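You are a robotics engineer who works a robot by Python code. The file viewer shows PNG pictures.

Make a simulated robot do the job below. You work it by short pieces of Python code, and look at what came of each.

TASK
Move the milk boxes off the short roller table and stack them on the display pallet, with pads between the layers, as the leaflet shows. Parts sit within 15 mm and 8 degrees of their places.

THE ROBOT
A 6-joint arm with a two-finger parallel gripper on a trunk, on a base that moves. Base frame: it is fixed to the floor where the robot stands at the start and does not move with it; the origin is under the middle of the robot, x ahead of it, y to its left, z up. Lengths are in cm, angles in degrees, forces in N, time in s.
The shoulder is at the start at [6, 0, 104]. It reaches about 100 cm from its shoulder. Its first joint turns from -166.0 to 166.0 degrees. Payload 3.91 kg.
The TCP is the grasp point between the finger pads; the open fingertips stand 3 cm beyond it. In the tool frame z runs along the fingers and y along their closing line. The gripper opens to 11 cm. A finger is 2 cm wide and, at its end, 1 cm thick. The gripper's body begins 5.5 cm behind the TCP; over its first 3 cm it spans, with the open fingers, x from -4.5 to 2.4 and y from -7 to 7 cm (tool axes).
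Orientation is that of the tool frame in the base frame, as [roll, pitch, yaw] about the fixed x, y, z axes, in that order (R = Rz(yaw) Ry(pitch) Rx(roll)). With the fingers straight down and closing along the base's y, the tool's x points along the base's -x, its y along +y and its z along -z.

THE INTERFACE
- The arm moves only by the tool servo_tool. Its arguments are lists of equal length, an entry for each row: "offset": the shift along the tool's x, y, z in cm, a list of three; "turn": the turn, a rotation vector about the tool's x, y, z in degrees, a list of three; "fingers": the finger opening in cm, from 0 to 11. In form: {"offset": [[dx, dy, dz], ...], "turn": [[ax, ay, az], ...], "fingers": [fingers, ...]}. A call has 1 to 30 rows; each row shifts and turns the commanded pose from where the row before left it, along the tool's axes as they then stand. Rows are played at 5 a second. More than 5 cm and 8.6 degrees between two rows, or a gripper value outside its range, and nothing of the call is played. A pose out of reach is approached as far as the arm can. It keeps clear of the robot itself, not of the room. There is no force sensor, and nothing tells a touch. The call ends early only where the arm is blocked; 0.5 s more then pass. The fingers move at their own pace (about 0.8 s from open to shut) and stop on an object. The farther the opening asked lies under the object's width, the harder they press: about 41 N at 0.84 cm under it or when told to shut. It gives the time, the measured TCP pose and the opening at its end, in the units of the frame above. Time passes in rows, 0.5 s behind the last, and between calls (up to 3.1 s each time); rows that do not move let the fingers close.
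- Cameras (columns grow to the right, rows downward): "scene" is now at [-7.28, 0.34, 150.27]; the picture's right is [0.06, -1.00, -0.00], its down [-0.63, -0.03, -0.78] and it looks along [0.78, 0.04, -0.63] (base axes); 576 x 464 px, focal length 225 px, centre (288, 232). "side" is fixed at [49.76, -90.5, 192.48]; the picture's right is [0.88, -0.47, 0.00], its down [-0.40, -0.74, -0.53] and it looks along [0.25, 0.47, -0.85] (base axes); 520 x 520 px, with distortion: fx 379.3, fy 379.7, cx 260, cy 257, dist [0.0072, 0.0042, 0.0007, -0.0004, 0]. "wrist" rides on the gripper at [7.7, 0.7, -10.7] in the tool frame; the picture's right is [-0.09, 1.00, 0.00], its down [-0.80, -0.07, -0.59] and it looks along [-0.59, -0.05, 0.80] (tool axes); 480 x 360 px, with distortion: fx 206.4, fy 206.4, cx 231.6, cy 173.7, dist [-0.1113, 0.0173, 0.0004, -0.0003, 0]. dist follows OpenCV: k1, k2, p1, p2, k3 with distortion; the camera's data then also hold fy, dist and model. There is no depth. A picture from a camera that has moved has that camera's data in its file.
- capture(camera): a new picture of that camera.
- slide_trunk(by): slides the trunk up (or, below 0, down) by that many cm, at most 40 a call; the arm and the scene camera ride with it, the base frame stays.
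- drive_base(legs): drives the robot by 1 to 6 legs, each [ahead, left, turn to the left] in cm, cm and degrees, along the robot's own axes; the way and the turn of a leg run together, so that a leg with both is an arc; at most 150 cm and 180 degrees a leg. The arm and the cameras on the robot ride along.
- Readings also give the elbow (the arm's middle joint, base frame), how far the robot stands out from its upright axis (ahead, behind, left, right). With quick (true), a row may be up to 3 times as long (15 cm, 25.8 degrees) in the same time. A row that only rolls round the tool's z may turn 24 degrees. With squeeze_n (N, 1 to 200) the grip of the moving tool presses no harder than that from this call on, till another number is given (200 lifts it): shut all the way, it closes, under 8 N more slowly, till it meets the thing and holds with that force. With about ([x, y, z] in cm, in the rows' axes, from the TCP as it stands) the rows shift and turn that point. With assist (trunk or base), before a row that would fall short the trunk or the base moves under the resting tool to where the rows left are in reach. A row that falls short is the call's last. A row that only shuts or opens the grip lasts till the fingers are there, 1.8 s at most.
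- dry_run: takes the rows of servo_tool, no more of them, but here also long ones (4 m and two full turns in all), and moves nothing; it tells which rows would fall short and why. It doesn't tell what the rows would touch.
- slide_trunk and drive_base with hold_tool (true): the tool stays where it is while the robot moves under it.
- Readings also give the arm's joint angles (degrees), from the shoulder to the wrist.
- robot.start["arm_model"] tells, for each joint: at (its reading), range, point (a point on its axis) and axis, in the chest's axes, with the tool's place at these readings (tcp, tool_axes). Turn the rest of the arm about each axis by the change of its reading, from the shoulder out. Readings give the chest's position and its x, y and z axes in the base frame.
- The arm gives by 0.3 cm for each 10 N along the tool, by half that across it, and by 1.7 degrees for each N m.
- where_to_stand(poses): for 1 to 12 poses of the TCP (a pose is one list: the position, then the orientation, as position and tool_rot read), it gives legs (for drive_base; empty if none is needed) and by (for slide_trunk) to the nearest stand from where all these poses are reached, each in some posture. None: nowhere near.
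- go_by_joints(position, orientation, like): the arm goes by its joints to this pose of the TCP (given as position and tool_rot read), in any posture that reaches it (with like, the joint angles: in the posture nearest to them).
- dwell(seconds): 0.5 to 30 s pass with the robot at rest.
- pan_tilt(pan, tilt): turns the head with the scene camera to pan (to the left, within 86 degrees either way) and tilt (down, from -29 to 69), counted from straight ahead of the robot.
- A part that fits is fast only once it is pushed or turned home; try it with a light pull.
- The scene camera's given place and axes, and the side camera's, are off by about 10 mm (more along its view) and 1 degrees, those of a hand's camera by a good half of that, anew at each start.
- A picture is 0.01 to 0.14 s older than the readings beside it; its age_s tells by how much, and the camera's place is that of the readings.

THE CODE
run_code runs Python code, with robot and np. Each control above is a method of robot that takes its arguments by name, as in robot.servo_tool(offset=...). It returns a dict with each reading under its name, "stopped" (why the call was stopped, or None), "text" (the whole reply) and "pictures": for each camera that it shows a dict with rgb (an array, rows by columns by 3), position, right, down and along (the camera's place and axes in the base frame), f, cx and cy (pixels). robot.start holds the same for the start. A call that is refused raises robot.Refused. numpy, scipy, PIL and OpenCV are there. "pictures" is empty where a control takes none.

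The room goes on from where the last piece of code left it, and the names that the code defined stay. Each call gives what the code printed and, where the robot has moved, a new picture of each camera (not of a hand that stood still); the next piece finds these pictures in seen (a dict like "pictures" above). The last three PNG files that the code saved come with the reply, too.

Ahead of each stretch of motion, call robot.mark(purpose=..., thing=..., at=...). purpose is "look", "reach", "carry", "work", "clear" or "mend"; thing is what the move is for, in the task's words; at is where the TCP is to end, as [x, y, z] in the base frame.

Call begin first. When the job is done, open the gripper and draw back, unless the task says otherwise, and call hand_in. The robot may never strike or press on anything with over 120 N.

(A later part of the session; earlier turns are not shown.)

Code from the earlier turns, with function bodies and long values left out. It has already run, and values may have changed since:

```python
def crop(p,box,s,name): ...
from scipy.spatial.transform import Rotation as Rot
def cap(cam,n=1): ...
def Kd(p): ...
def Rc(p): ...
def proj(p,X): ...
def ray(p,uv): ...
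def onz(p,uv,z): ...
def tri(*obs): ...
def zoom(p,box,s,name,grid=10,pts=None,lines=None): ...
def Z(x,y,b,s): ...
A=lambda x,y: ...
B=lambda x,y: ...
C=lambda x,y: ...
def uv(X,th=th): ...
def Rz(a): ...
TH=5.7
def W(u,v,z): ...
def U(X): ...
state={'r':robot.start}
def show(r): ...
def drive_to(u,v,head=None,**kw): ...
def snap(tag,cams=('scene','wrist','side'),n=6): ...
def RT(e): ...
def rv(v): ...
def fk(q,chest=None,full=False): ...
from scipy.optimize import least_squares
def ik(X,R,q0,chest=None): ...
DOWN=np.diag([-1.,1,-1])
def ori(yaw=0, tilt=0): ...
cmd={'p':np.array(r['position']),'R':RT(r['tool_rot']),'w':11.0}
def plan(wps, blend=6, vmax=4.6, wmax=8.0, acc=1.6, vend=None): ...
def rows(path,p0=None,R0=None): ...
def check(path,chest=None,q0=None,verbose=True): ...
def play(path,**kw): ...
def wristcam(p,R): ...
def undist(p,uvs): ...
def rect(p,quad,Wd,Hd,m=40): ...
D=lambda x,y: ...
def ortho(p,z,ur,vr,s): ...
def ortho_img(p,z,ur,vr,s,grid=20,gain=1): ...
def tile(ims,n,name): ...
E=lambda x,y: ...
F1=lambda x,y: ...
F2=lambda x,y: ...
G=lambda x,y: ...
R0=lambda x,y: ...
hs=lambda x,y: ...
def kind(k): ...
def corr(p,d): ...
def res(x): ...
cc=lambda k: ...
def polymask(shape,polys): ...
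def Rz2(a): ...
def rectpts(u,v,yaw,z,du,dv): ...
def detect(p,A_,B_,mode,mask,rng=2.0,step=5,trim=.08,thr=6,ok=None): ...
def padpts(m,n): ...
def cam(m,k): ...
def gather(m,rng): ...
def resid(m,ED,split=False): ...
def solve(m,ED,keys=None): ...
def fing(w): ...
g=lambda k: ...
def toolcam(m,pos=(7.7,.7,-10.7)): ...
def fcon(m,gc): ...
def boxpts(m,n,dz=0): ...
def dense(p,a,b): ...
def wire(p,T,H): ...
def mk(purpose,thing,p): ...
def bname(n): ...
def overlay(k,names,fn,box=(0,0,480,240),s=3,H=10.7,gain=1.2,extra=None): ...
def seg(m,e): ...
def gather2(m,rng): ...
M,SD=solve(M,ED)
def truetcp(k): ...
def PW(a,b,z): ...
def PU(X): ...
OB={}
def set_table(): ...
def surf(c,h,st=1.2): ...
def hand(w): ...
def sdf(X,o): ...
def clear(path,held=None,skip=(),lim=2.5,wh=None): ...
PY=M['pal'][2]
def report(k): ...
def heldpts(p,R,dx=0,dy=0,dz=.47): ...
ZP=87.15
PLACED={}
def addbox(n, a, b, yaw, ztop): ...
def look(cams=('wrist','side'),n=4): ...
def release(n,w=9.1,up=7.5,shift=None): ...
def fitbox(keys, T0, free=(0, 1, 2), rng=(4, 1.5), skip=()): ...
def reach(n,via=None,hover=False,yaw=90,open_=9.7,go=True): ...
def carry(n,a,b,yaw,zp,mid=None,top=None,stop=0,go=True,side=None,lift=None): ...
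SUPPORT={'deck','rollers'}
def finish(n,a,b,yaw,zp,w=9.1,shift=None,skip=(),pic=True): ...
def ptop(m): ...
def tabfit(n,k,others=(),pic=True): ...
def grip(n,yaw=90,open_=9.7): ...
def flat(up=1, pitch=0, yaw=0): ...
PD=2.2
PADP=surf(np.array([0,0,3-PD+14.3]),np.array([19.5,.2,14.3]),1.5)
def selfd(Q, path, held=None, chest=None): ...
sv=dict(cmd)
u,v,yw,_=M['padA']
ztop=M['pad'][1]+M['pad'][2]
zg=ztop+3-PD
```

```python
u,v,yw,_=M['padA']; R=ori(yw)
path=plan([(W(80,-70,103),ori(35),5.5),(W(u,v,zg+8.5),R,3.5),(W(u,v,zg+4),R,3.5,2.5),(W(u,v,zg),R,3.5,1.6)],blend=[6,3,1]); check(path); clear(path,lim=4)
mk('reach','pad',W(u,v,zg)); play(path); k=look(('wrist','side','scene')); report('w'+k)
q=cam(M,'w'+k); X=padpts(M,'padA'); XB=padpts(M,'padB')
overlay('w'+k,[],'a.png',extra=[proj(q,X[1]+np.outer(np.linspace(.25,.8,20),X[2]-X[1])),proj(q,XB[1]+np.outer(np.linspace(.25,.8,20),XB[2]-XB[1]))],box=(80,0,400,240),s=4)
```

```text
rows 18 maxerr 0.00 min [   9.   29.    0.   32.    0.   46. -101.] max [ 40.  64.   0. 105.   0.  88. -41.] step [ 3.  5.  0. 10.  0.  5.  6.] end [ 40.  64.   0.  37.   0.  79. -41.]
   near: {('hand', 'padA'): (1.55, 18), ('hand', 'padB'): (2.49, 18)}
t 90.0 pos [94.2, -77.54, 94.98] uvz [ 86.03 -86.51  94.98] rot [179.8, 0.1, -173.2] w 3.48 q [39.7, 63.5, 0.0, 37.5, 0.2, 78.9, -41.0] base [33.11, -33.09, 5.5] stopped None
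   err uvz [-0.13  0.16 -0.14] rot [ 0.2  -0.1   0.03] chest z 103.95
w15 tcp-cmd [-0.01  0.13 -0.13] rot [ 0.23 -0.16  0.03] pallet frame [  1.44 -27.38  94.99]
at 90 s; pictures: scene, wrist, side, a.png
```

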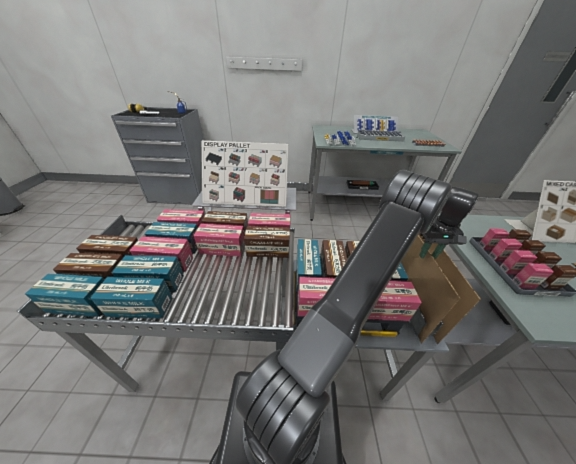

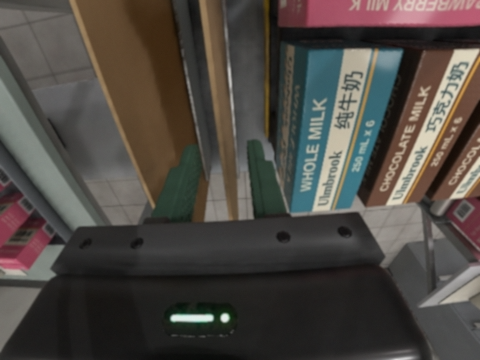

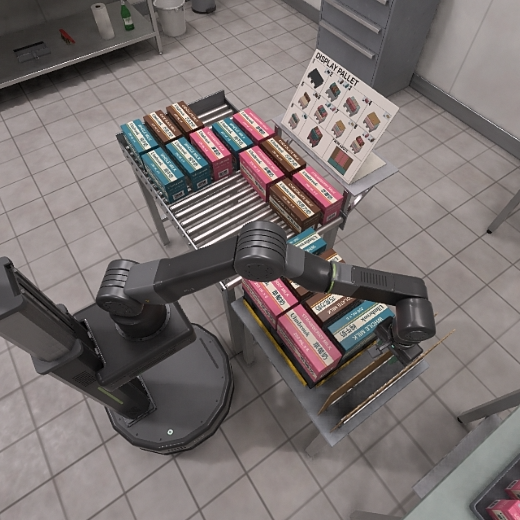

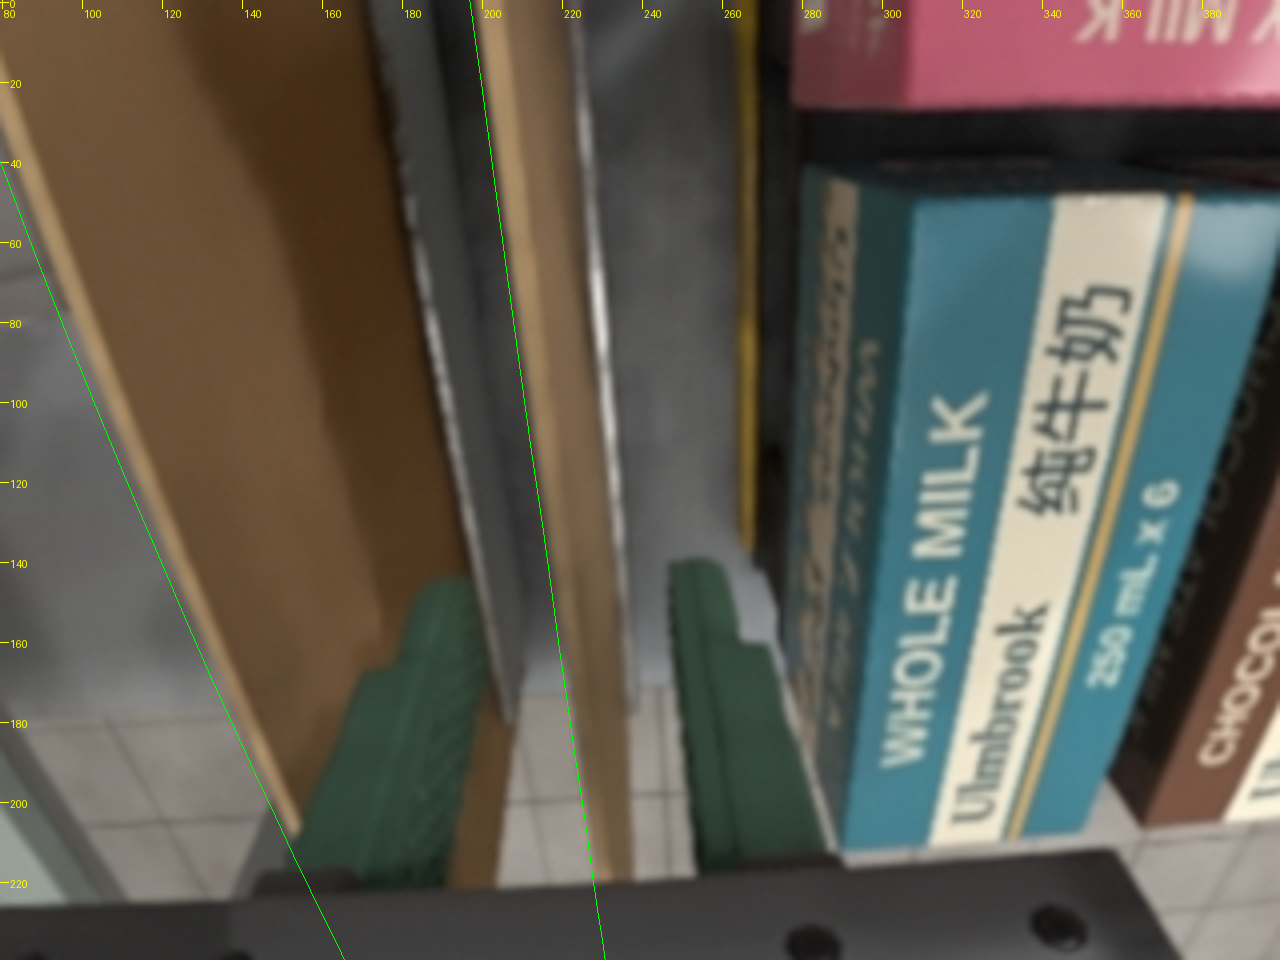

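```python
play([(cmd['p'],cmd['R'],0.0)]); OB.pop('padA')
PADP=surf(np.array([0,0,3-2.3+14.3]),np.array([19.6,.15,14.3]),1.5)
def padpath(n,ztopL,afront,hi):
    u,v,yw,_=M[n]; R0=ori(yw); R1=flat(1,1); z0=cmd['p'][2]
    Rm=lambda pit,rol:Rz(TH+PY)@rv([0,-pit,0])@DOWN@rv([0,0,rol])
    a=afront-3.4
    return plan([(W(u,v,z0+13.5),R0,0,3),(W(u-9,v+1,hi),Rm(28,-8),0),(W(68.5,-74,hi-3),Rm(66,-52),0),(PW(a,0,ztopL+13),R1,0),(PW(a,0,ztopL+2.2),R1,0,2.5)],blend=[2.5,7,7,5])
print(np.degrees(Rot.from_matrix((Rz(TH+PY)@rv([0,-90,0])@DOWN).T@flat(1,0)).as_rotvec()))
path=padpath('padA',86.68,-14.92,120)
Q,e=check(path); print(Q[::3].round()); clear(path,PADP,lim=4); selfd(Q,path,PADP)
print(robot.dry_run(**rows(path[:30]))['text'])
```

```text
t 90.8 pos [94.2, -77.55, 94.97] uvz [ 86.03 -86.52  94.97] rot [179.8, 0.0, -173.2] w 0.2 q [39.7, 63.6, 0.0, 37.5, 0.2, 79.0, -41.0] base [33.11, -33.09, 5.5] stopped None
   err uvz [-0.13  0.15 -0.15] rot [0.2  0.   0.03] chest z 103.95
[-0. -0. 90.]
rows 40 maxerr 0.00 min [  40.   19.    0.   27.    0.   58. -144.] max [ 72.  68.   0. 119. 106.  94. -41.] step [ 3.  7.  0.  7.  8.  6. 14.] end [ 72.  68.   0. 114. 106.  90. -92.]
[[  40.   64.    0.   38.    0.   79.  -41.]
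 [  40.   61.    0.   32.    0.   87.  -41.]
 [  41.   55.    0.   30.    3.   92.  -44.]
 [  50.   37.    0.   48.   20.   77.  -61.]
 [  55.   26.    0.   68.   37.   62.  -91.]
 [  63.   20.    0.   82.   61.   59. -130.]
 [  68.   20.    0.   90.   73.   66. -141.]
 [  69.   22.    0.   94.   78.   70. -127.]
 [  70.   25.    0.   99.   83.   73. -113.]
 [  71.   29.    0.  105.   89.   76. -102.]
 [  72.   34.    0.  111.   96.   79.  -91.]
 [  72.   41.    0.  117.  102.   83.  -81.]
 [  72.   51.    0.  119.  106.   86.  -81.]
 [  72.   66.    0.  115.  106.   89.  -91.]]
   near: {('held', 'rack'): (-0.83, 1), ('held', 'stand'): (0.65, 1), ('held', 'padB'): (0.94, 14), ('held', 'pb41'): (-1.68, 21), ('held', 'pb43'): (0.08, 25), ('held', 'pb42'): (-3.14, 24), ('held', 'pb32'): (-2.24, 26), ('held', 'pb31'): (0.18, 26), ('held', 'pb33'): (0.69, 29), ('hand', 'pb43'): (1.18, 40), ('hand', 'pb31'): (1.18, 40)}
   self: {('hand', 'upper'): (7.0, 34), ('hand', 'plate'): (3.5, 38)}
every row is in reach
at 91 s; pictures: scene, wrist, side
```

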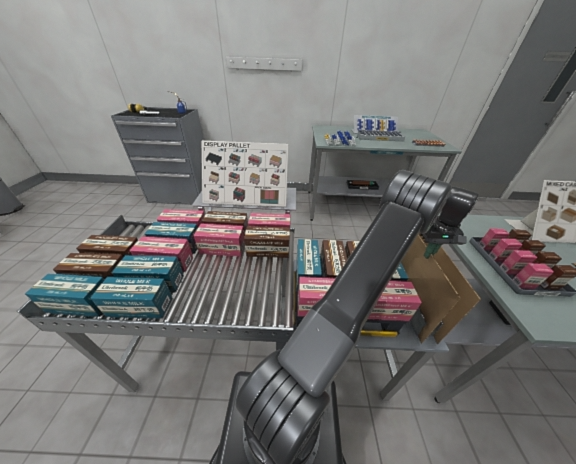

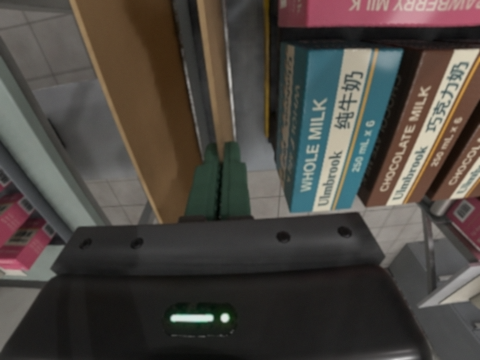

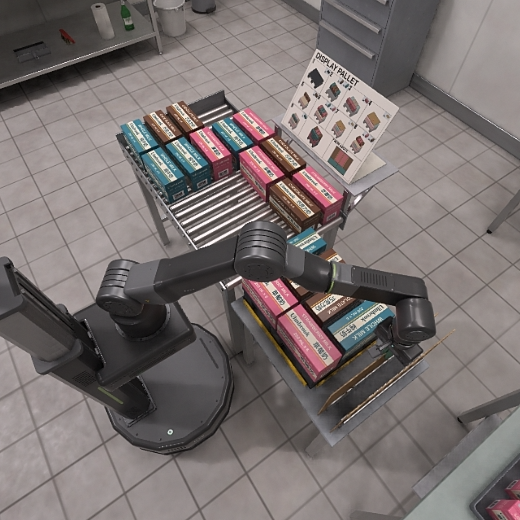

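```python
Rm=lambda pit,rol:Rz(TH+PY)@rv([0,-pit,0])@DOWN@rv([0,0,rol])
def padpath(n,ztopL,afront,hi,p1=(9,1,28,3),p2=(68.5,-76,-2,68,45)):
    u,v,yw,_=M[n]; R0=ori(yw); R1=flat(1,1); z0=cmd['p'][2]; a=afront-3.4
    return plan([(W(u,v,z0+14),R0,0,3.2),(W(u-p1[0],v+p1[1],hi),Rm(p1[2],p1[3]),0),(W(p2[0],p2[1],hi+p2[2]),Rm(p2[3],p2[4]),0),(PW(a,0,ztopL+13),R1,0),(PW(a,0,ztopL+2.2),R1,0,3)],blend=[2.5,7,7,5])
path=padpath('padA',86.68,-14.92,119)
Q,e=check(path); print(Q[::3].round()); clear(path,PADP,lim=5); selfd(Q,path,PADP)
for i,(p,R,w) in enumerate(path):
    X=p+PADP@R.T; print(i,U(p),{n:round(float(sdf(X,OB[n]).min()),1) for n in('rack','padB','pb41','pb43','pb31')})
print(robot.dry_run(**rows(path[:30]))['text'])
```

```text
rows 27 maxerr 0.00 min [ 40.  22.   0.  26.   0.  66. -92.] max [ 72.  68.   0. 119. 106.  95. -41.] step [3. 7. 0. 8. 7. 6. 5.] end [ 72.  68.   0. 114. 106.  90. -92.]
[[ 40.  64.   0.  38.   0.  79. -41.]
 [ 40.  61.   0.  32.   0.  88. -41.]
 [ 42.  54.   0.  31.   4.  91. -42.]
 [ 51.  37.   0.  49.  23.  78. -49.]
 [ 59.  29.   0.  64.  43.  70. -49.]
 [ 66.  23.   0.  80.  65.  66. -52.]
 [ 70.  23.   0.  97.  84.  68. -58.]
 [ 72.  35.   0. 114. 100.  77. -69.]
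 [ 72.  55.   0. 118. 106.  87. -83.]
 [ 72.  68.   0. 114. 106.  90. -92.]]
   near: {('hand', 'padB'): (4.35, 1), ('held', 'rack'): (-0.83, 1), ('held', 'stand'): (0.66, 1), ('held', 'pb43'): (-1.75, 11), ('held', 'pb41'): (-1.16, 12), ('held', 'pb42'): (0.23, 13), ('hand', 'pb43'): (1.18, 27), ('hand', 'pb31'): (1.18, 27), ('held', 'pb32'): (1.54, 27), ('held', 'pb33'): (1.54, 27), ('held', 'pb31'): (1.84, 27)}
   self: {('hand', 'upper'): (7.1, 22), ('hand', 'plate'): (3.5, 25)}
0 [ 86.16 -86.67  96.39] {'rack': -0.8, 'padB': 5.5, 'pb41': 7.3, 'pb43': 7.0, 'pb31': 27.6}
1 [ 86.16 -86.67  99.15] {'rack': -0.8, 'padB': 5.5, 'pb41': 7.3, 'pb43': 7.0, 'pb31': 27.6}
2 [ 86.16 -86.67 102.31] {'rack': -0.8, 'padB': 5.5, 'pb41': 7.3, 'pb43': 7.0, 'pb31': 27.6}
3 [ 86.16 -86.67 105.47] {'rack': -0.0, 'padB': 5.5, 'pb41': 7.3, 'pb43': 7.0, 'pb31': 27.6}
4 [ 85.94 -86.65 108.47] {'rack': 2.8, 'padB': 5.5, 'pb41': 7.3, 'pb43': 6.9, 'pb31': 27.5}
5 [ 84.34 -86.47 111.12] {'rack': 4.0, 'padB': 5.6, 'pb41': 6.9, 'pb43': 6.5, 'pb31': 27.1}
6 [ 81.81 -86.19 113.89] {'rack': 4.6, 'padB': 5.7, 'pb41': 6.4, 'pb43': 5.9, 'pb31': 26.4}
7 [ 79.4  -85.82 116.42] {'rack': 6.0, 'padB': 5.9, 'pb41': 5.7, 'pb43': 4.9, 'pb31': 25.5}
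8 [ 77.39 -85.14 118.01] {'rack': 7.5, 'padB': 7.2, 'pb41': 3.9, 'pb43': 3.0, 'pb31': 23.5}
9 [ 75.82 -84.11 118.61] {'rack': 9.7, 'padB': 8.9, 'pb41': 1.0, 'pb43': -0.1, 'pb31': 20.5}
10 [ 74.59 -82.8  118.41] {'rack': 12.7, 'padB': 10.9, 'pb41': -0.9, 'pb43': -0.8, 'pb31': 16.7}
11 [ 73.4  -81.47 118.13] {'rack': 16.1, 'padB': 12.8, 'pb41': -1.2, 'pb43': 0.6, 'pb31': 13.4}
12 [ 72.21 -80.14 117.86] {'rack': 19.5, 'padB': 14.6, 'pb41': 0.8, 'pb43': 2.8, 'pb31': 10.7}
13 [ 71.02 -78.81 117.58] {'rack': 22.6, 'padB': 16.3, 'pb41': 4.0, 'pb43': 5.2, 'pb31': 9.3}
14 [ 69.85 -77.45 117.23] {'rack': 25.6, 'padB': 18.0, 'pb41': 7.2, 'pb43': 7.6, 'pb31': 9.3}
15 [ 68.89 -75.72 116.21] {'rack': 28.5, 'padB': 19.4, 'pb41': 10.3, 'pb43': 9.4, 'pb31': 9.7}
16 [ 68.19 -73.58 114.38] {'rack': 30.7, 'padB': 20.0, 'pb41': 13.1, 'pb43': 10.7, 'pb31': 10.5}
17 [ 67.72 -71.05 111.79] {'rack': 31.9, 'padB': 19.4, 'pb41': 15.0, 'pb43': 12.6, 'pb31': 11.0}
18 [ 67.3  -68.42 109.02] {'rack': 31.8, 'padB': 17.7, 'pb41': 16.0, 'pb43': 14.5, 'pb31': 11.3}
19 [ 66.89 -65.79 106.26] {'rack': 30.5, 'padB': 15.8, 'pb41': 16.0, 'pb43': 15.2, 'pb31': 11.7}
20 [ 66.47 -63.16 103.49] {'rack': 28.0, 'padB': 14.5, 'pb41': 15.1, 'pb43': 14.8, 'pb31': 12.1}
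21 [ 66.11 -60.91 100.63] {'rack': 25.0, 'padB': 13.9, 'pb41': 13.1, 'pb43': 13.2, 'pb31': 12.0}
22 [ 65.96 -59.93  98.09] {'rack': 22.4, 'padB': 13.7, 'pb41': 10.7, 'pb43': 11.0, 'pb31': 10.6}
23 [ 65.9  -59.55  95.38] {'rack': 19.9, 'padB': 13.6, 'pb41': 8.0, 'pb43': 8.3, 'pb31': 8.3}
24 [ 65.9  -59.54  92.43] {'rack': 17.2, 'padB': 13.6, 'pb41': 5.1, 'pb43': 5.4, 'pb31': 5.4}
25 [ 65.9  -59.54  89.91] {'rack': 14.9, 'padB': 13.6, 'pb41': 2.6, 'pb43': 2.9, 'pb31': 2.9}
26 [ 65.9  -59.54  88.88] {'rack': 14.0, 'padB': 13.6, 'pb41': 1.5, 'pb43': 1.8, 'pb31': 1.8}
every row is in reach
at 91 s; pictures: scene, wrist, side
```

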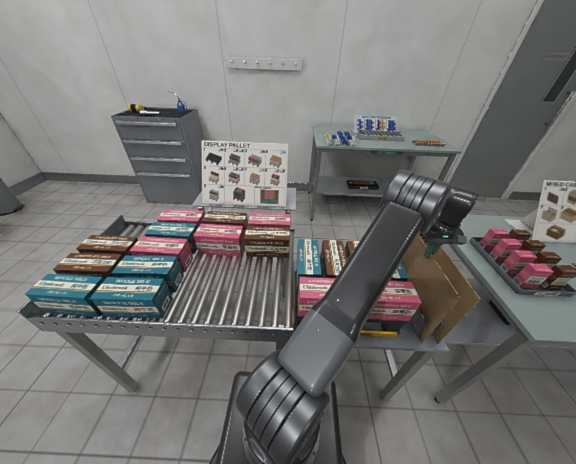

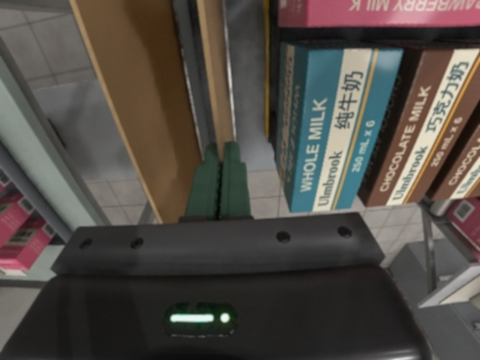

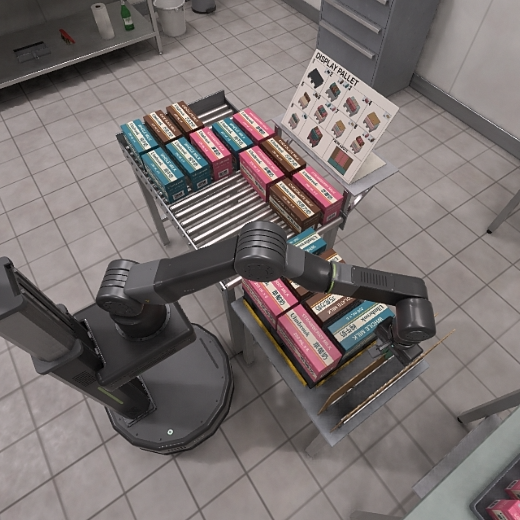

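```python
for hi,p1,p2 in ((121,(11,0,52,0),(68,-78,-4,80,35)),(120,(13,0,60,0),(67.5,-76,-5,85,42))):
    path=padpath('padA',86.68,-14.92,hi,p1,p2)
    Q,e=check(path); selfd(Q,path,PADP)
    print({n:round(min(float(sdf(p+PADP@R.T,OB[n]).min()) for p,R,w in path[5:-4]),1) for n in('rack','padB','pb41','pb43','pb31','pb42','green')})
print(robot.dry_run(**rows(path[:30]))['text'])
```

```text
rows 29 maxerr 0.00 min [ 40.  27.   0.  26.   0.  69. -92.] max [ 74.  68.   0. 119. 106.  95. -41.] step [4. 6. 0. 7. 9. 7. 6.] end [ 72.  68.   0. 114. 106.  90. -92.]
   self: {('hand', 'upper'): (7.2, 24), ('hand', 'plate'): (3.5, 27)}
{'rack': 2.9, 'padB': 5.5, 'pb41': 2.4, 'pb43': 6.6, 'pb31': 10.6, 'pb42': 6.2, 'green': 23.4}
rows 30 maxerr 0.00 min [ 40.  28.   0.  26.   0.  67. -92.] max [ 74.  68.   0. 119. 106.  95. -41.] step [4. 6. 0. 7. 9. 7. 7.] end [ 72.  68.   0. 114. 106.  90. -92.]
   self: {('hand', 'upper'): (7.2, 25), ('hand', 'plate'): (3.5, 28)}
{'rack': 2.3, 'padB': 5.5, 'pb41': 2.9, 'pb43': 6.9, 'pb31': 10.5, 'pb42': 6.3, 'green': 23.4}
every row is in reach
at 91 s; pictures: scene, wrist, side
```

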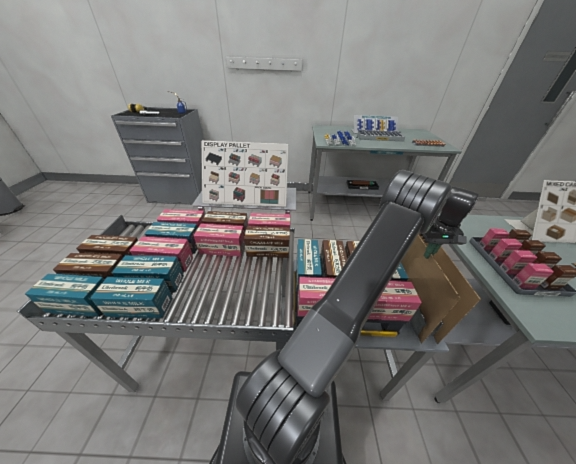

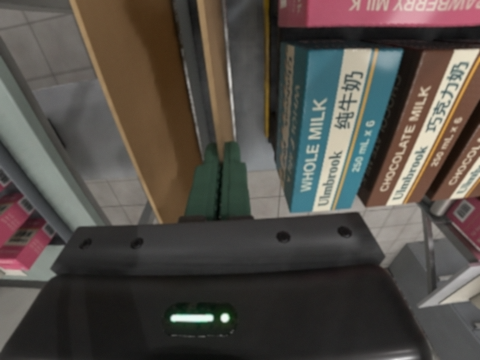

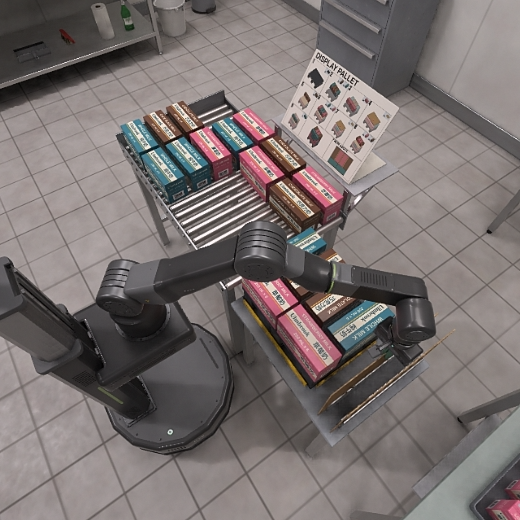

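```python
q=cam(M,'sc3')
for uvp in (E(948,725),E(755,320)):
    d=U(ray(q,uvp)[0]); o=U(q['position']); X=o+d*(-86.0-o[1])/d[1]; print('rack top',X); assert X[2]<77.3
def padpath(n,ztopL,afront,hi,p1,p2,end=3.0,up=15):
    u,v,yw,_=M[n]; R0=ori(yw); R1=flat(1,1); z0=cmd['p'][2]; a=afront-3.4
    return plan([(W(u,v,z0+up),R0,0,3.6),(W(u-p1[0],v+p1[1],hi),Rm(p1[2],p1[3]),0),(W(p2[0],p2[1],hi+p2[2]),Rm(p2[3],p2[4]),0),(PW(a,0,ztopL+13),R1,0),(PW(a,0,ztopL+end),R1,0,3.2)],blend=[2.5,7,7,5])
path=padpath('padA',86.68,-14.92,121,(13,0,60,0),(67.5,-76,-5,85,42))
Q,e=check(path); cl={n:round(min(float(sdf(p+PADP@R.T,OB[n]).min()) for p,R,w in path[5:-4]),1) for n in('rack','padB','pb41','pb43','pb31','pb42','green')}; print(cl)
assert e<.05 and min(cl.values())>2.5 and len(path)<=30
mk('carry','pad',PW(-18.3,0,87)); play(path); k=look(('wrist','side','scene')); p,R=report('w'+k)
def padheld(p,R,dx=0,dep=2.35): return p+np.array([(19.5+dx,0,3-dep),(19.5+dx,0,3-dep+28.5),(-19.5+dx,0,3-dep+28.5),(-19.5+dx,0,3-dep)])@R.T
T=padheld(p,R); ol=lambda q,T:[dense(q,T[i],T[(i+1)%4]) for i in range(4)]
overlay('sd'+k,[],'a.png',box=(200,220,420,410),s=5.5,extra=ol(cam(M,'sd'+k),T))
overlay('sc'+k,[],'b.png',box=(270,220,480,370),s=5.5,extra=ol(cam(M,'sc'+k),T))
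```

```text
rack top [ 70.13 -86.    75.25]
rack top [102.41 -86.    74.35]
rows 29 maxerr 0.00 min [ 40.  27.   0.  24.   0.  68. -91.] max [ 74.  66.   0. 119. 106.  96. -41.] step [4. 7. 0. 7. 9. 7. 7.] end [ 72.  66.   0. 115. 106.  89. -91.]
{'rack': 3.3, 'padB': 5.5, 'pb41': 3.5, 'pb43': 6.8, 'pb31': 11.3, 'pb42': 6.8, 'green': 23.4}
t 97.2 pos [71.32, -52.49, 89.72] uvz [ 65.75 -59.31  89.72] rot [91.3, -0.1, 96.8] w 0.2 q [72.2, 66.0, 0.0, 115.1, 106.4, 89.1, -91.3] base [33.11, -33.09, 5.5] stopped None
   err uvz [-0.14  0.22  0.04] rot [0.09 0.3  0.05] chest z 103.97
w16 tcp-cmd [-0.11  0.1  -0.05] rot [-0.13  0.36  0.04] pallet frame [-18.43   0.11  89.63]
at 97 s; pictures: scene, wrist, side, a.png, b.png
```

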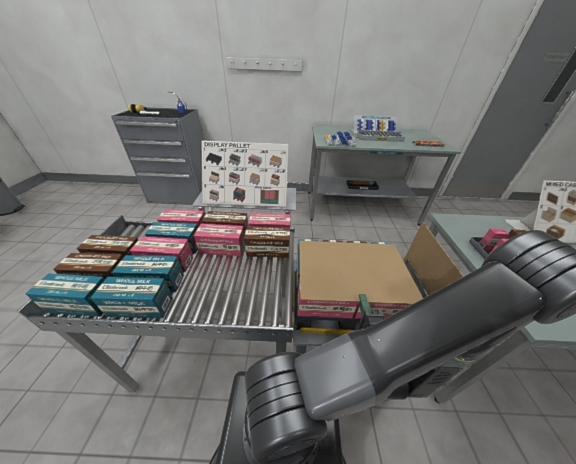

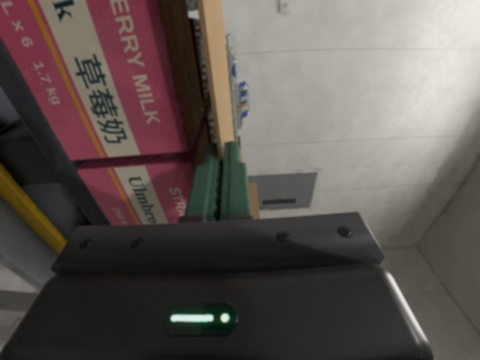

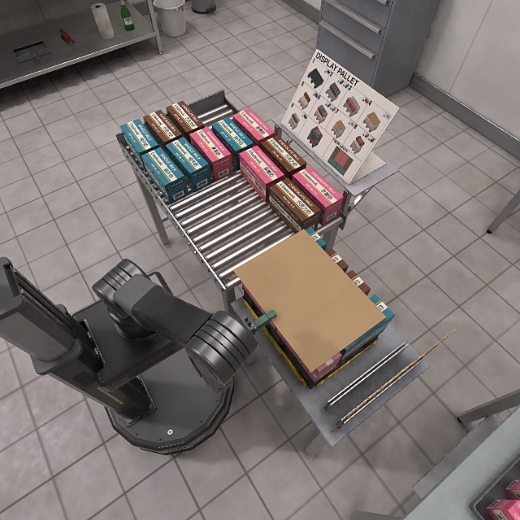

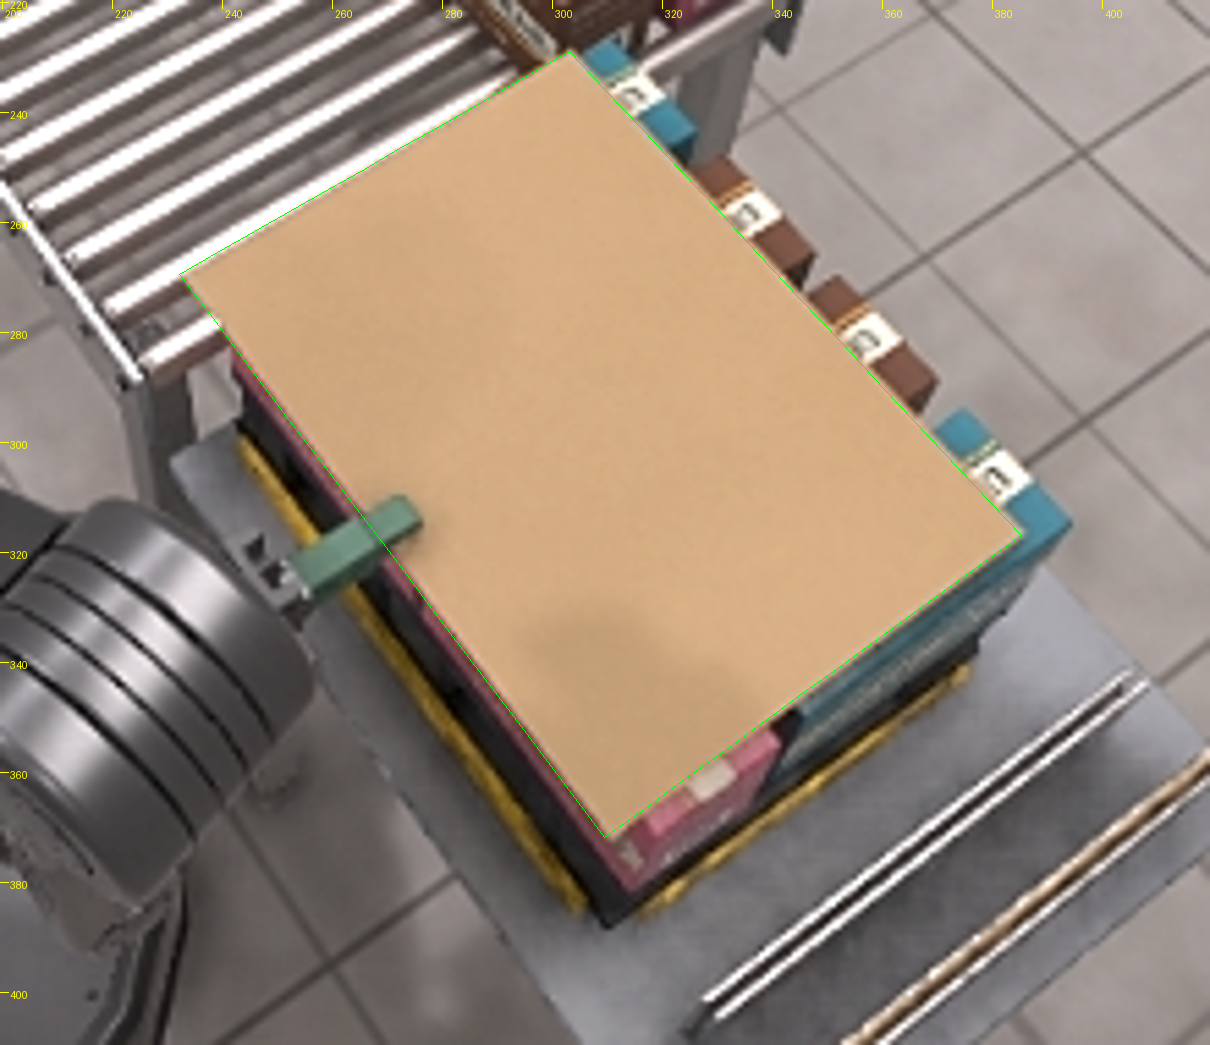

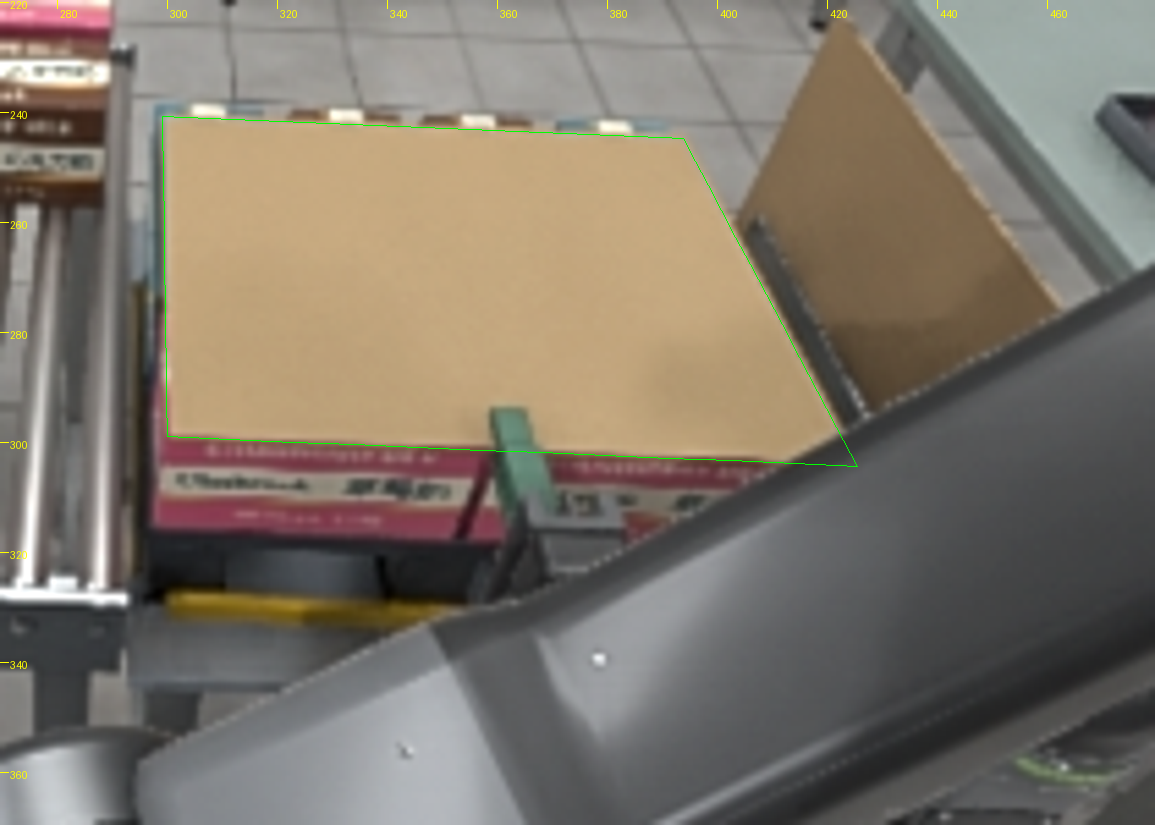

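```python
def tip(a,z,pitch,w=3.0,b=0):
    R=flat(1,pitch); return PW(a,b,z)-R@np.array([0,w/2,3]),R,w
ZT=86.68
play(plan([(PW(-18.3,-.05,ZT+.3),flat(1,0),0,1.2)],vend=.15))
OB['pad1']=(PW(-18.4+.65+14.3,0,ZT+.15),Rz(TH+PY),np.array([14.3,19.6,.15]))
p,R=cmd['p'],cmd['R']; cmd['w']=3.0
path=[(p,R,3.0)]+plan([tip(-18.7,ZT+1.4,12)+(2,),tip(-18.7,ZT+.1,20)+(1.5,)],blend=.5); cmd['w']=0
check(path); c=clear(path,lim=1.5,wh=3); assert all(d[0]>.2 for d in c.values())
mk('reach','pad',path[-1][0]); play(path); k=look(('wrist','side')); p,R=report('w'+k)
print('corner',PU(p+R@[0,1.5,3]))
def padtop(a,b,yaw,z): c=np.array([[-14.33,19.6],[14.33,19.6],[14.33,-19.6],[-14.33,-19.6]])@Rz2(yaw).T+[a,b]; return np.array([PW(i,j,z) for i,j in c])
def fitpad(k,x0,z,edges=range(4)):
    q=cam(M,k); x=np.array(x0,float)
    for rg in(2.5,1.2):
        T=padtop(*x,z); ED=[]
        for i in edges:
            d=detect(q,T[i],T[(i+1)%4],'edge',np.ones(q['rgb'].shape[:2],bool),rng=rg,step=6,trim=.05,thr=5)
            if d: ED.append((i,np.c_[undist(q,d),np.ones(len(d))]))
        def f(y,split=False):
            T=padtop(*y,z); r=[]
            for i,nn in ED:
                l=Rc(q)@np.cross(T[i]-q['position'],T[(i+1)%4]-q['position']); r.append(nn@l/np.hypot(l[0],l[1])*q['f'])
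            return r if split else np.concatenate(r)
        x=least_squares(f,x,loss='cauchy',f_scale=.5).x
    print('pad',k,x,[(i,len(r),round(float(np.median(r)),1)) for (i,_),r in zip(ED,f(x,True))]); return x
x=fitpad('sd'+k,(-3.4,0,0),ZT+.3)
q=cam(M,'w'+k); ln=lambda a,z:proj(q,[PW(a,b,z) for b in np.linspace(-8,7,12)])
overlay('w'+k,[],'a.png',box=(130,0,330,230),s=5,extra=[ln(x[0]-14.33,ZT+.3),ln(x[0]-14.33,ZT),ln(-14.92,ZT)])
```

```text
t 98.1 pos [71.37, -52.69, 87.14] uvz [ 65.78 -59.52  87.14] rot [89.7, 0.0, 96.8] w 0.2 q [72.3, 71.9, 0.0, 112.6, 106.3, 91.5, -94.3] base [33.11, -33.1, 5.5] stopped None
   err uvz [-0.13  0.07  0.16] rot [ 0.01 -0.3   0.05] chest z 103.99
rows 9 maxerr 0.00 min [ 72.  60.   0. 112. 101.  70. -94.] max [ 78.  72.   0. 118. 106.  92. -88.] step [2. 2. 0. 1. 1. 3. 1.] end [ 76.  60.   0. 118. 101.  70. -88.]
   near: {('hand', 'pb43'): (0.38, 1), ('hand', 'pb31'): (0.38, 1), ('hand', 'pad1'): (0.82, 9)}
t 101.2 pos [67.65, -53.06, 86.52] uvz [ 62.05 -59.52  86.52] rot [109.8, -0.3, 96.7] w 2.99 q [76.5, 59.9, 0.0, 118.1, 101.5, 69.8, -87.8] base [33.11, -33.09, 5.5] stopped None
   err uvz [-0.14  0.09  0.12] rot [ 0.3  -0.19 -0.05] chest z 103.97
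w17 tcp-cmd [-0.1   0.   -0.09] rot [ 0.27 -0.15 -0.21] pallet frame [-22.13   0.01  86.3 ]
corner [-18.8   -0.01  86.69]
pad sd17 [-3.4   0.05  0.3 ] [(0, 12, -0.0), (1, 18, -0.0), (2, 14, 0.1), (3, 19, -0.0)]
at 101 s; pictures: scene, wrist, side, a.png
```

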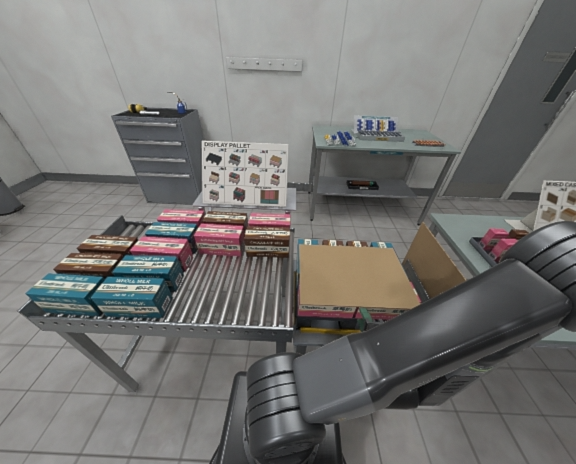

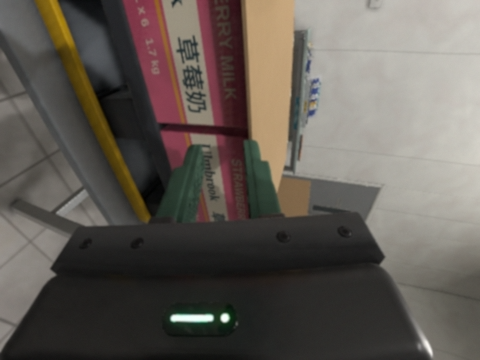

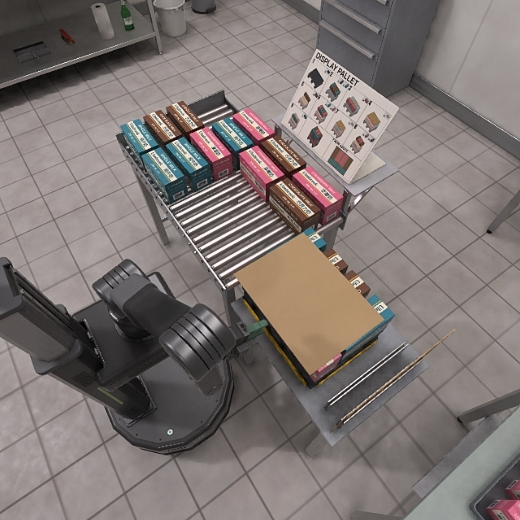

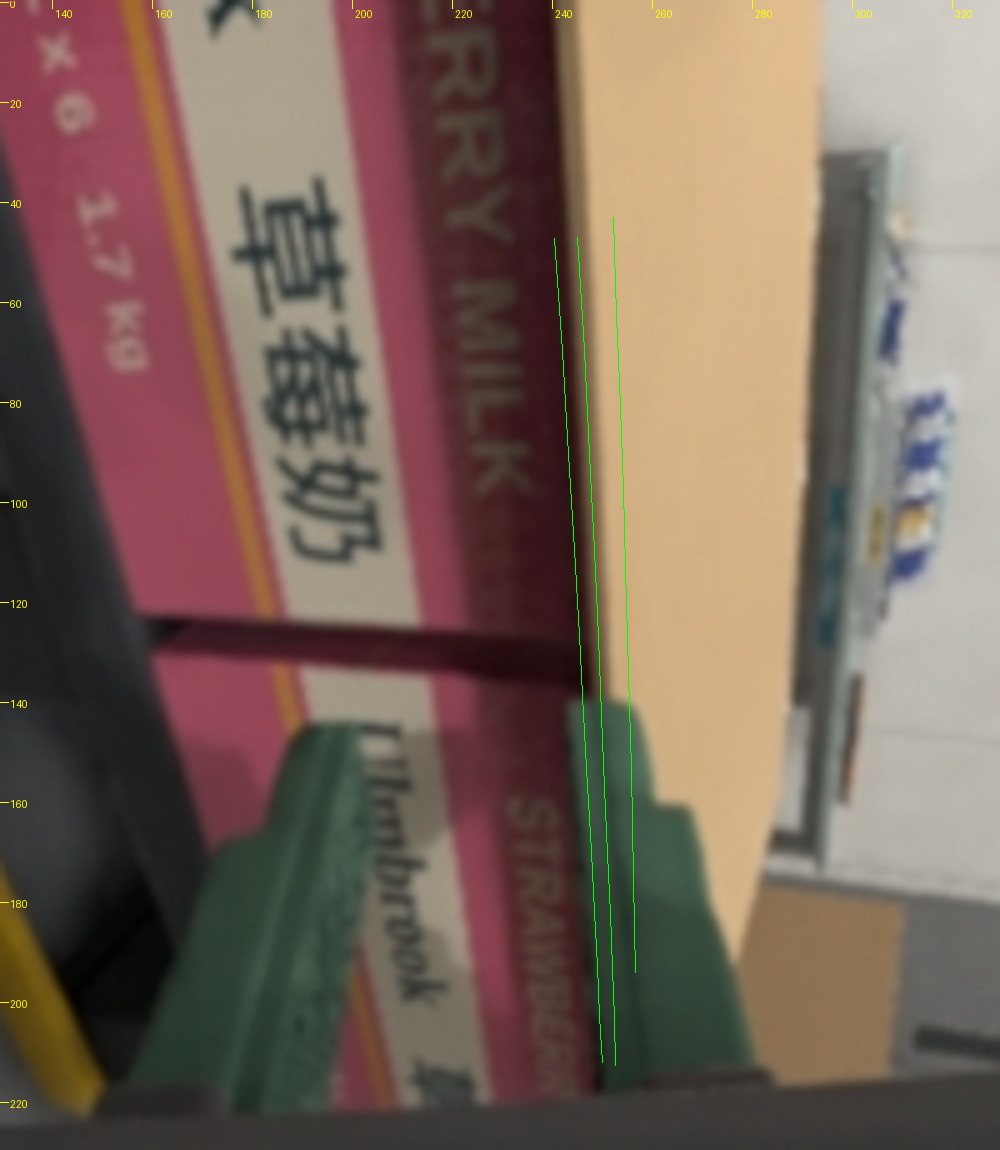

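```python
path=plan([tip(-15.6,ZT+.25,20)+(1.0,),tip(-14.35,ZT+.27,20)+(.7,)],blend=.3,vend=.15)
mk('work','pad',path[-1][0]); play(path); k=look(('wrist','side')); p,R=report('w'+k); print('corner',PU(p+R@[0,1.5,3]))
x=fitpad('sd'+k,(0,0,0),ZT+.3)
overlay('sd'+k,[],'a.png',box=(200,200,420,410),s=4.5,extra=ol(cam(M,'sd'+k),padtop(0,0,0,ZT+.3)))
```

```text
t 102.8 pos [71.9, -52.5, 86.63] uvz [ 66.33 -59.38  86.63] rot [109.7, -0.2, 96.6] w 3.0 q [68.8, 59.2, 0.0, 116.5, 108.5, 68.9, -85.5] base [33.11, -33.09, 5.5] stopped None
   err uvz [-0.2   0.14  0.06] rot [ 0.21 -0.3  -0.15] chest z 103.98
w18 tcp-cmd [-0.11  0.14 -0.17] rot [ 0.09 -0.25 -0.22] pallet frame [-17.79   0.14  86.39]
corner [-14.46   0.13  86.79]
pad sd18 [-0.01  0.05 -0.07] [(0, 12, -0.1), (1, 18, 0.2), (2, 14, 0.0), (3, 16, 0.1)]
at 103 s; pictures: scene, wrist, side, a.png
```

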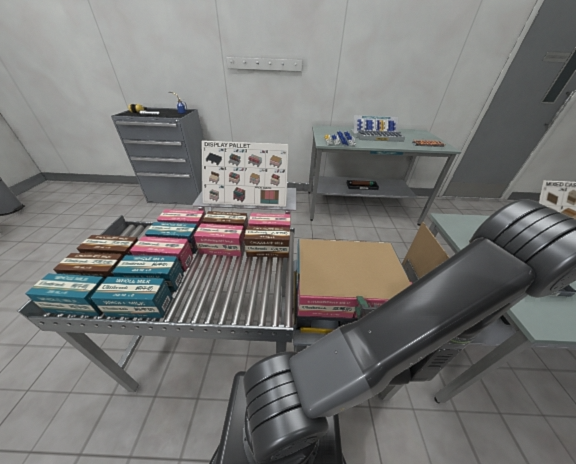

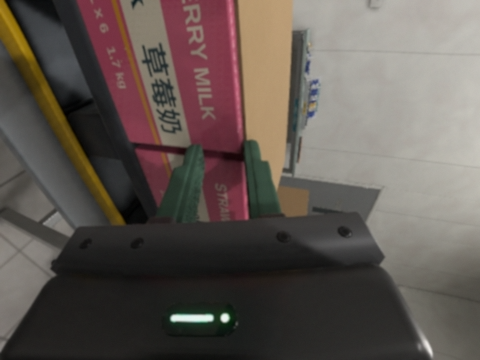

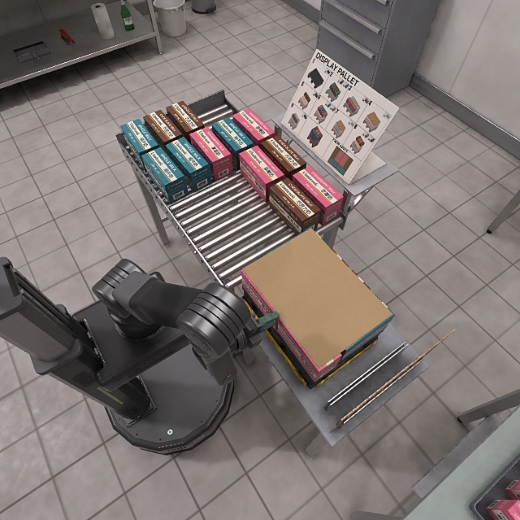

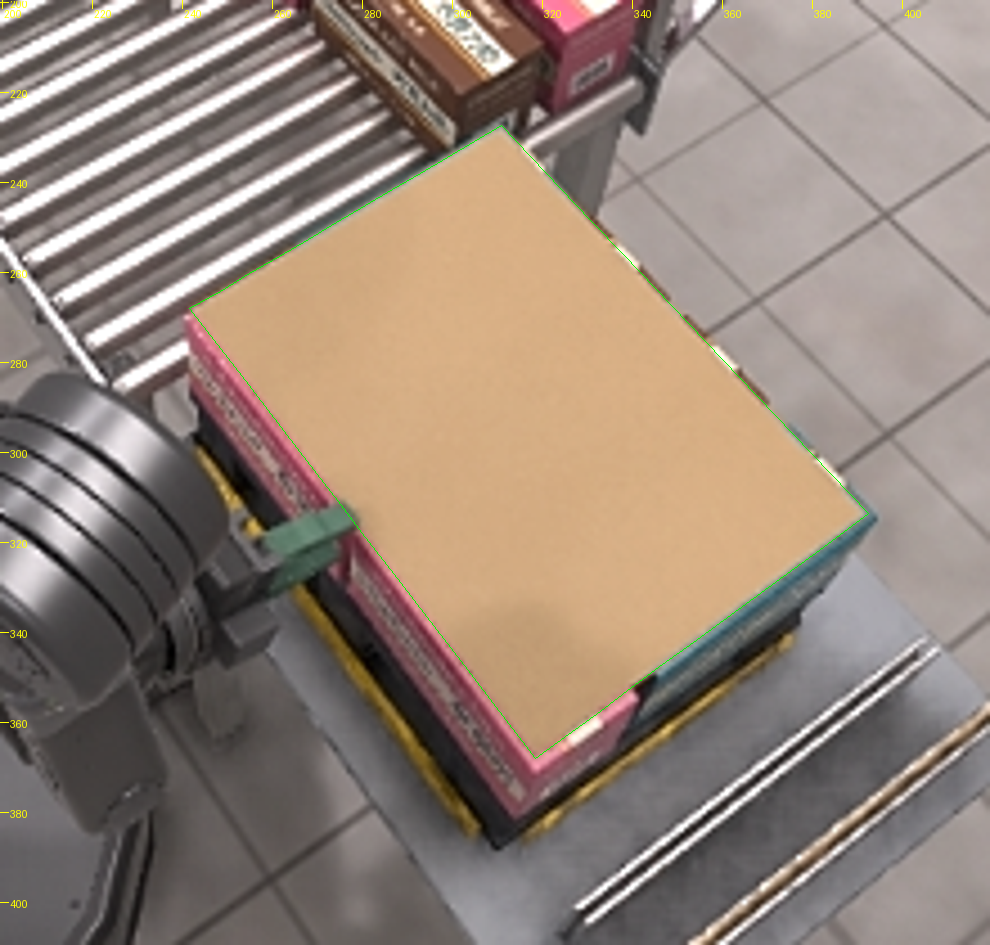

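```python
OB['pad1']=(PW(0,0,ZT+.2),Rz(TH+PY),np.array([14.33,19.6,.15])); SUPPORT|={'pad1'}
p0=cmd['p'].copy(); path=plan([(p0+W(-1.8,0,1.2),cmd['R'],3.0,2),(PW(-19,1.5,93),flat(1,34),4.5)],blend=1.2,vend=1.2); check(path); clear(path)
mk('clear','pad',path[-1][0]); play(path)
path=reach('b44',via=[(W(80,-42,101),flat(1,76),9.0)],yaw=-90,go=False); Q,e=check(path); selfd(Q,path); print(robot.dry_run(**rows(path[:30]))['text'])
```

```text
rows 5 maxerr 0.00 min [ 63.  35.   0. 116.  97.  49. -86.] max [ 71.  59.   0. 120. 108.  69. -60.] step [3. 8. 0. 1. 3. 7. 9.] end [ 63.  35.   0. 120.  97.  49. -60.]
   near: {('hand', 'pb43'): (0.56, 1), ('hand', 'pb31'): (0.56, 1), ('hand', 'pad1'): (0.5, 1)}
t 104.2 pos [70.67, -51.11, 93.01] uvz [ 65.24 -57.88  93.01] rot [124.1, -0.3, 96.6] w 4.48 q [62.6, 34.9, 0.0, 120.3, 97.4, 48.5, -59.6] base [33.11, -33.09, 5.5] stopped None
   err uvz [0.06 0.17 0.01] rot [ 0.3   0.11 -0.15] chest z 103.99
rows 18 maxerr 0.00 min [-16.  20.   0.  51.  -1.  17. -60.] max [ 63.  63.   0. 120.  97.  73. 103.] step [17.  6.  0. 10. 36. 12. 49.] end [-16.  63.   0.  53.   0.  64. 103.]
   near: {('hand', 'b44'): (0.51, 18), ('hand', 'b45'): (0.47, 18)}
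rows 18 maxerr 0.00 min [-16.  20.   0.  51.  -1.  17. -60.] max [ 63.  63.   0. 120.  97.  73. 103.] step [17.  6.  0. 10. 36. 12. 49.] end [-16.  63.   0.  53.   0.  64. 103.]
   self: {('hand', 'plate'): (8.7, 0), ('hand', 'j1'): (8.3, 1), ('hand', 'upper'): (7.0, 0)}
every row is in reach
at 104 s; pictures: scene, wrist, side
```

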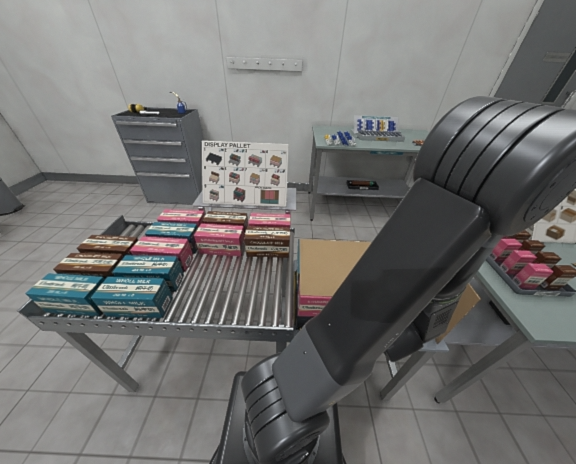

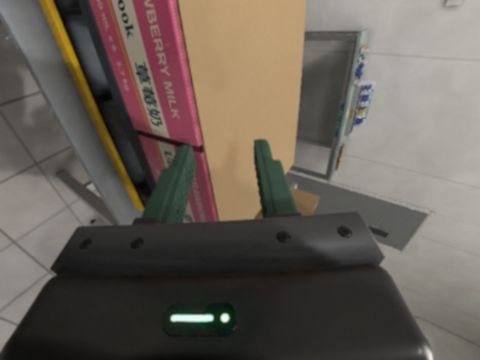

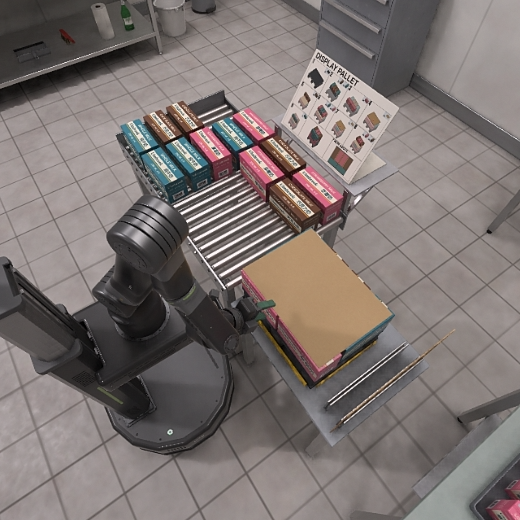

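```python
best=None
for via in ([(W(72,-58,101),flat(1,68),7.5)],[(W(76,-56,101),flat(1,70),7.5)],[(W(74,-60,103),flat(1,75),7.5)]):
    path=reach('b44',via=via,yaw=-90,go=False); Q,e=check(path,verbose=False); st=np.abs(np.diff(Q,axis=0)).max()
    if best is None or st<best[0]: best=(st,via)
print(best[0]); assert best[0]<25
reach('b44',via=best[1],yaw=-90)
```

```text
rows 20 maxerr 0.00 min [-16.  20.   0.  51.  -1.  29. -60.] max [ 63.  63.   0. 120.  97.  72. 103.] step [10.  5.  0.  9. 25.  8. 32.] end [-16.  63.   0.  53.   0.  64. 103.]
   near: {('hand', 'b44'): (0.51, 20), ('hand', 'b45'): (0.47, 20)}
rows 20 maxerr 0.00 min [-16.  22.   0.  51.  -1.  26. -60.] max [ 63.  63.   0. 120.  97.  73. 103.] step [11.  5.  0.  9. 27.  9. 34.] end [-16.  63.   0.  53.   0.  64. 103.]
   near: {('hand', 'b44'): (0.51, 20), ('hand', 'b45'): (0.47, 20)}
rows 21 maxerr 0.00 min [-16.  21.   0.  51.  -1.  30. -60.] max [ 63.  63.   0. 120.  97.  73. 103.] step [ 9.  5.  0.  8. 25.  7. 31.] end [-16.  63.   0.  53.   0.  64. 103.]
   near: {('hand', 'b44'): (0.51, 21), ('hand', 'b45'): (0.47, 21)}
30.680295437387503
Traceback (most recent call last):
  File "code41", line 6, in <module>
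    print(best[0]); assert best[0]<25
                           ^^^^^^^^^^
AssertionError
at 104 s; pictures: none, as the robot has not moved
```

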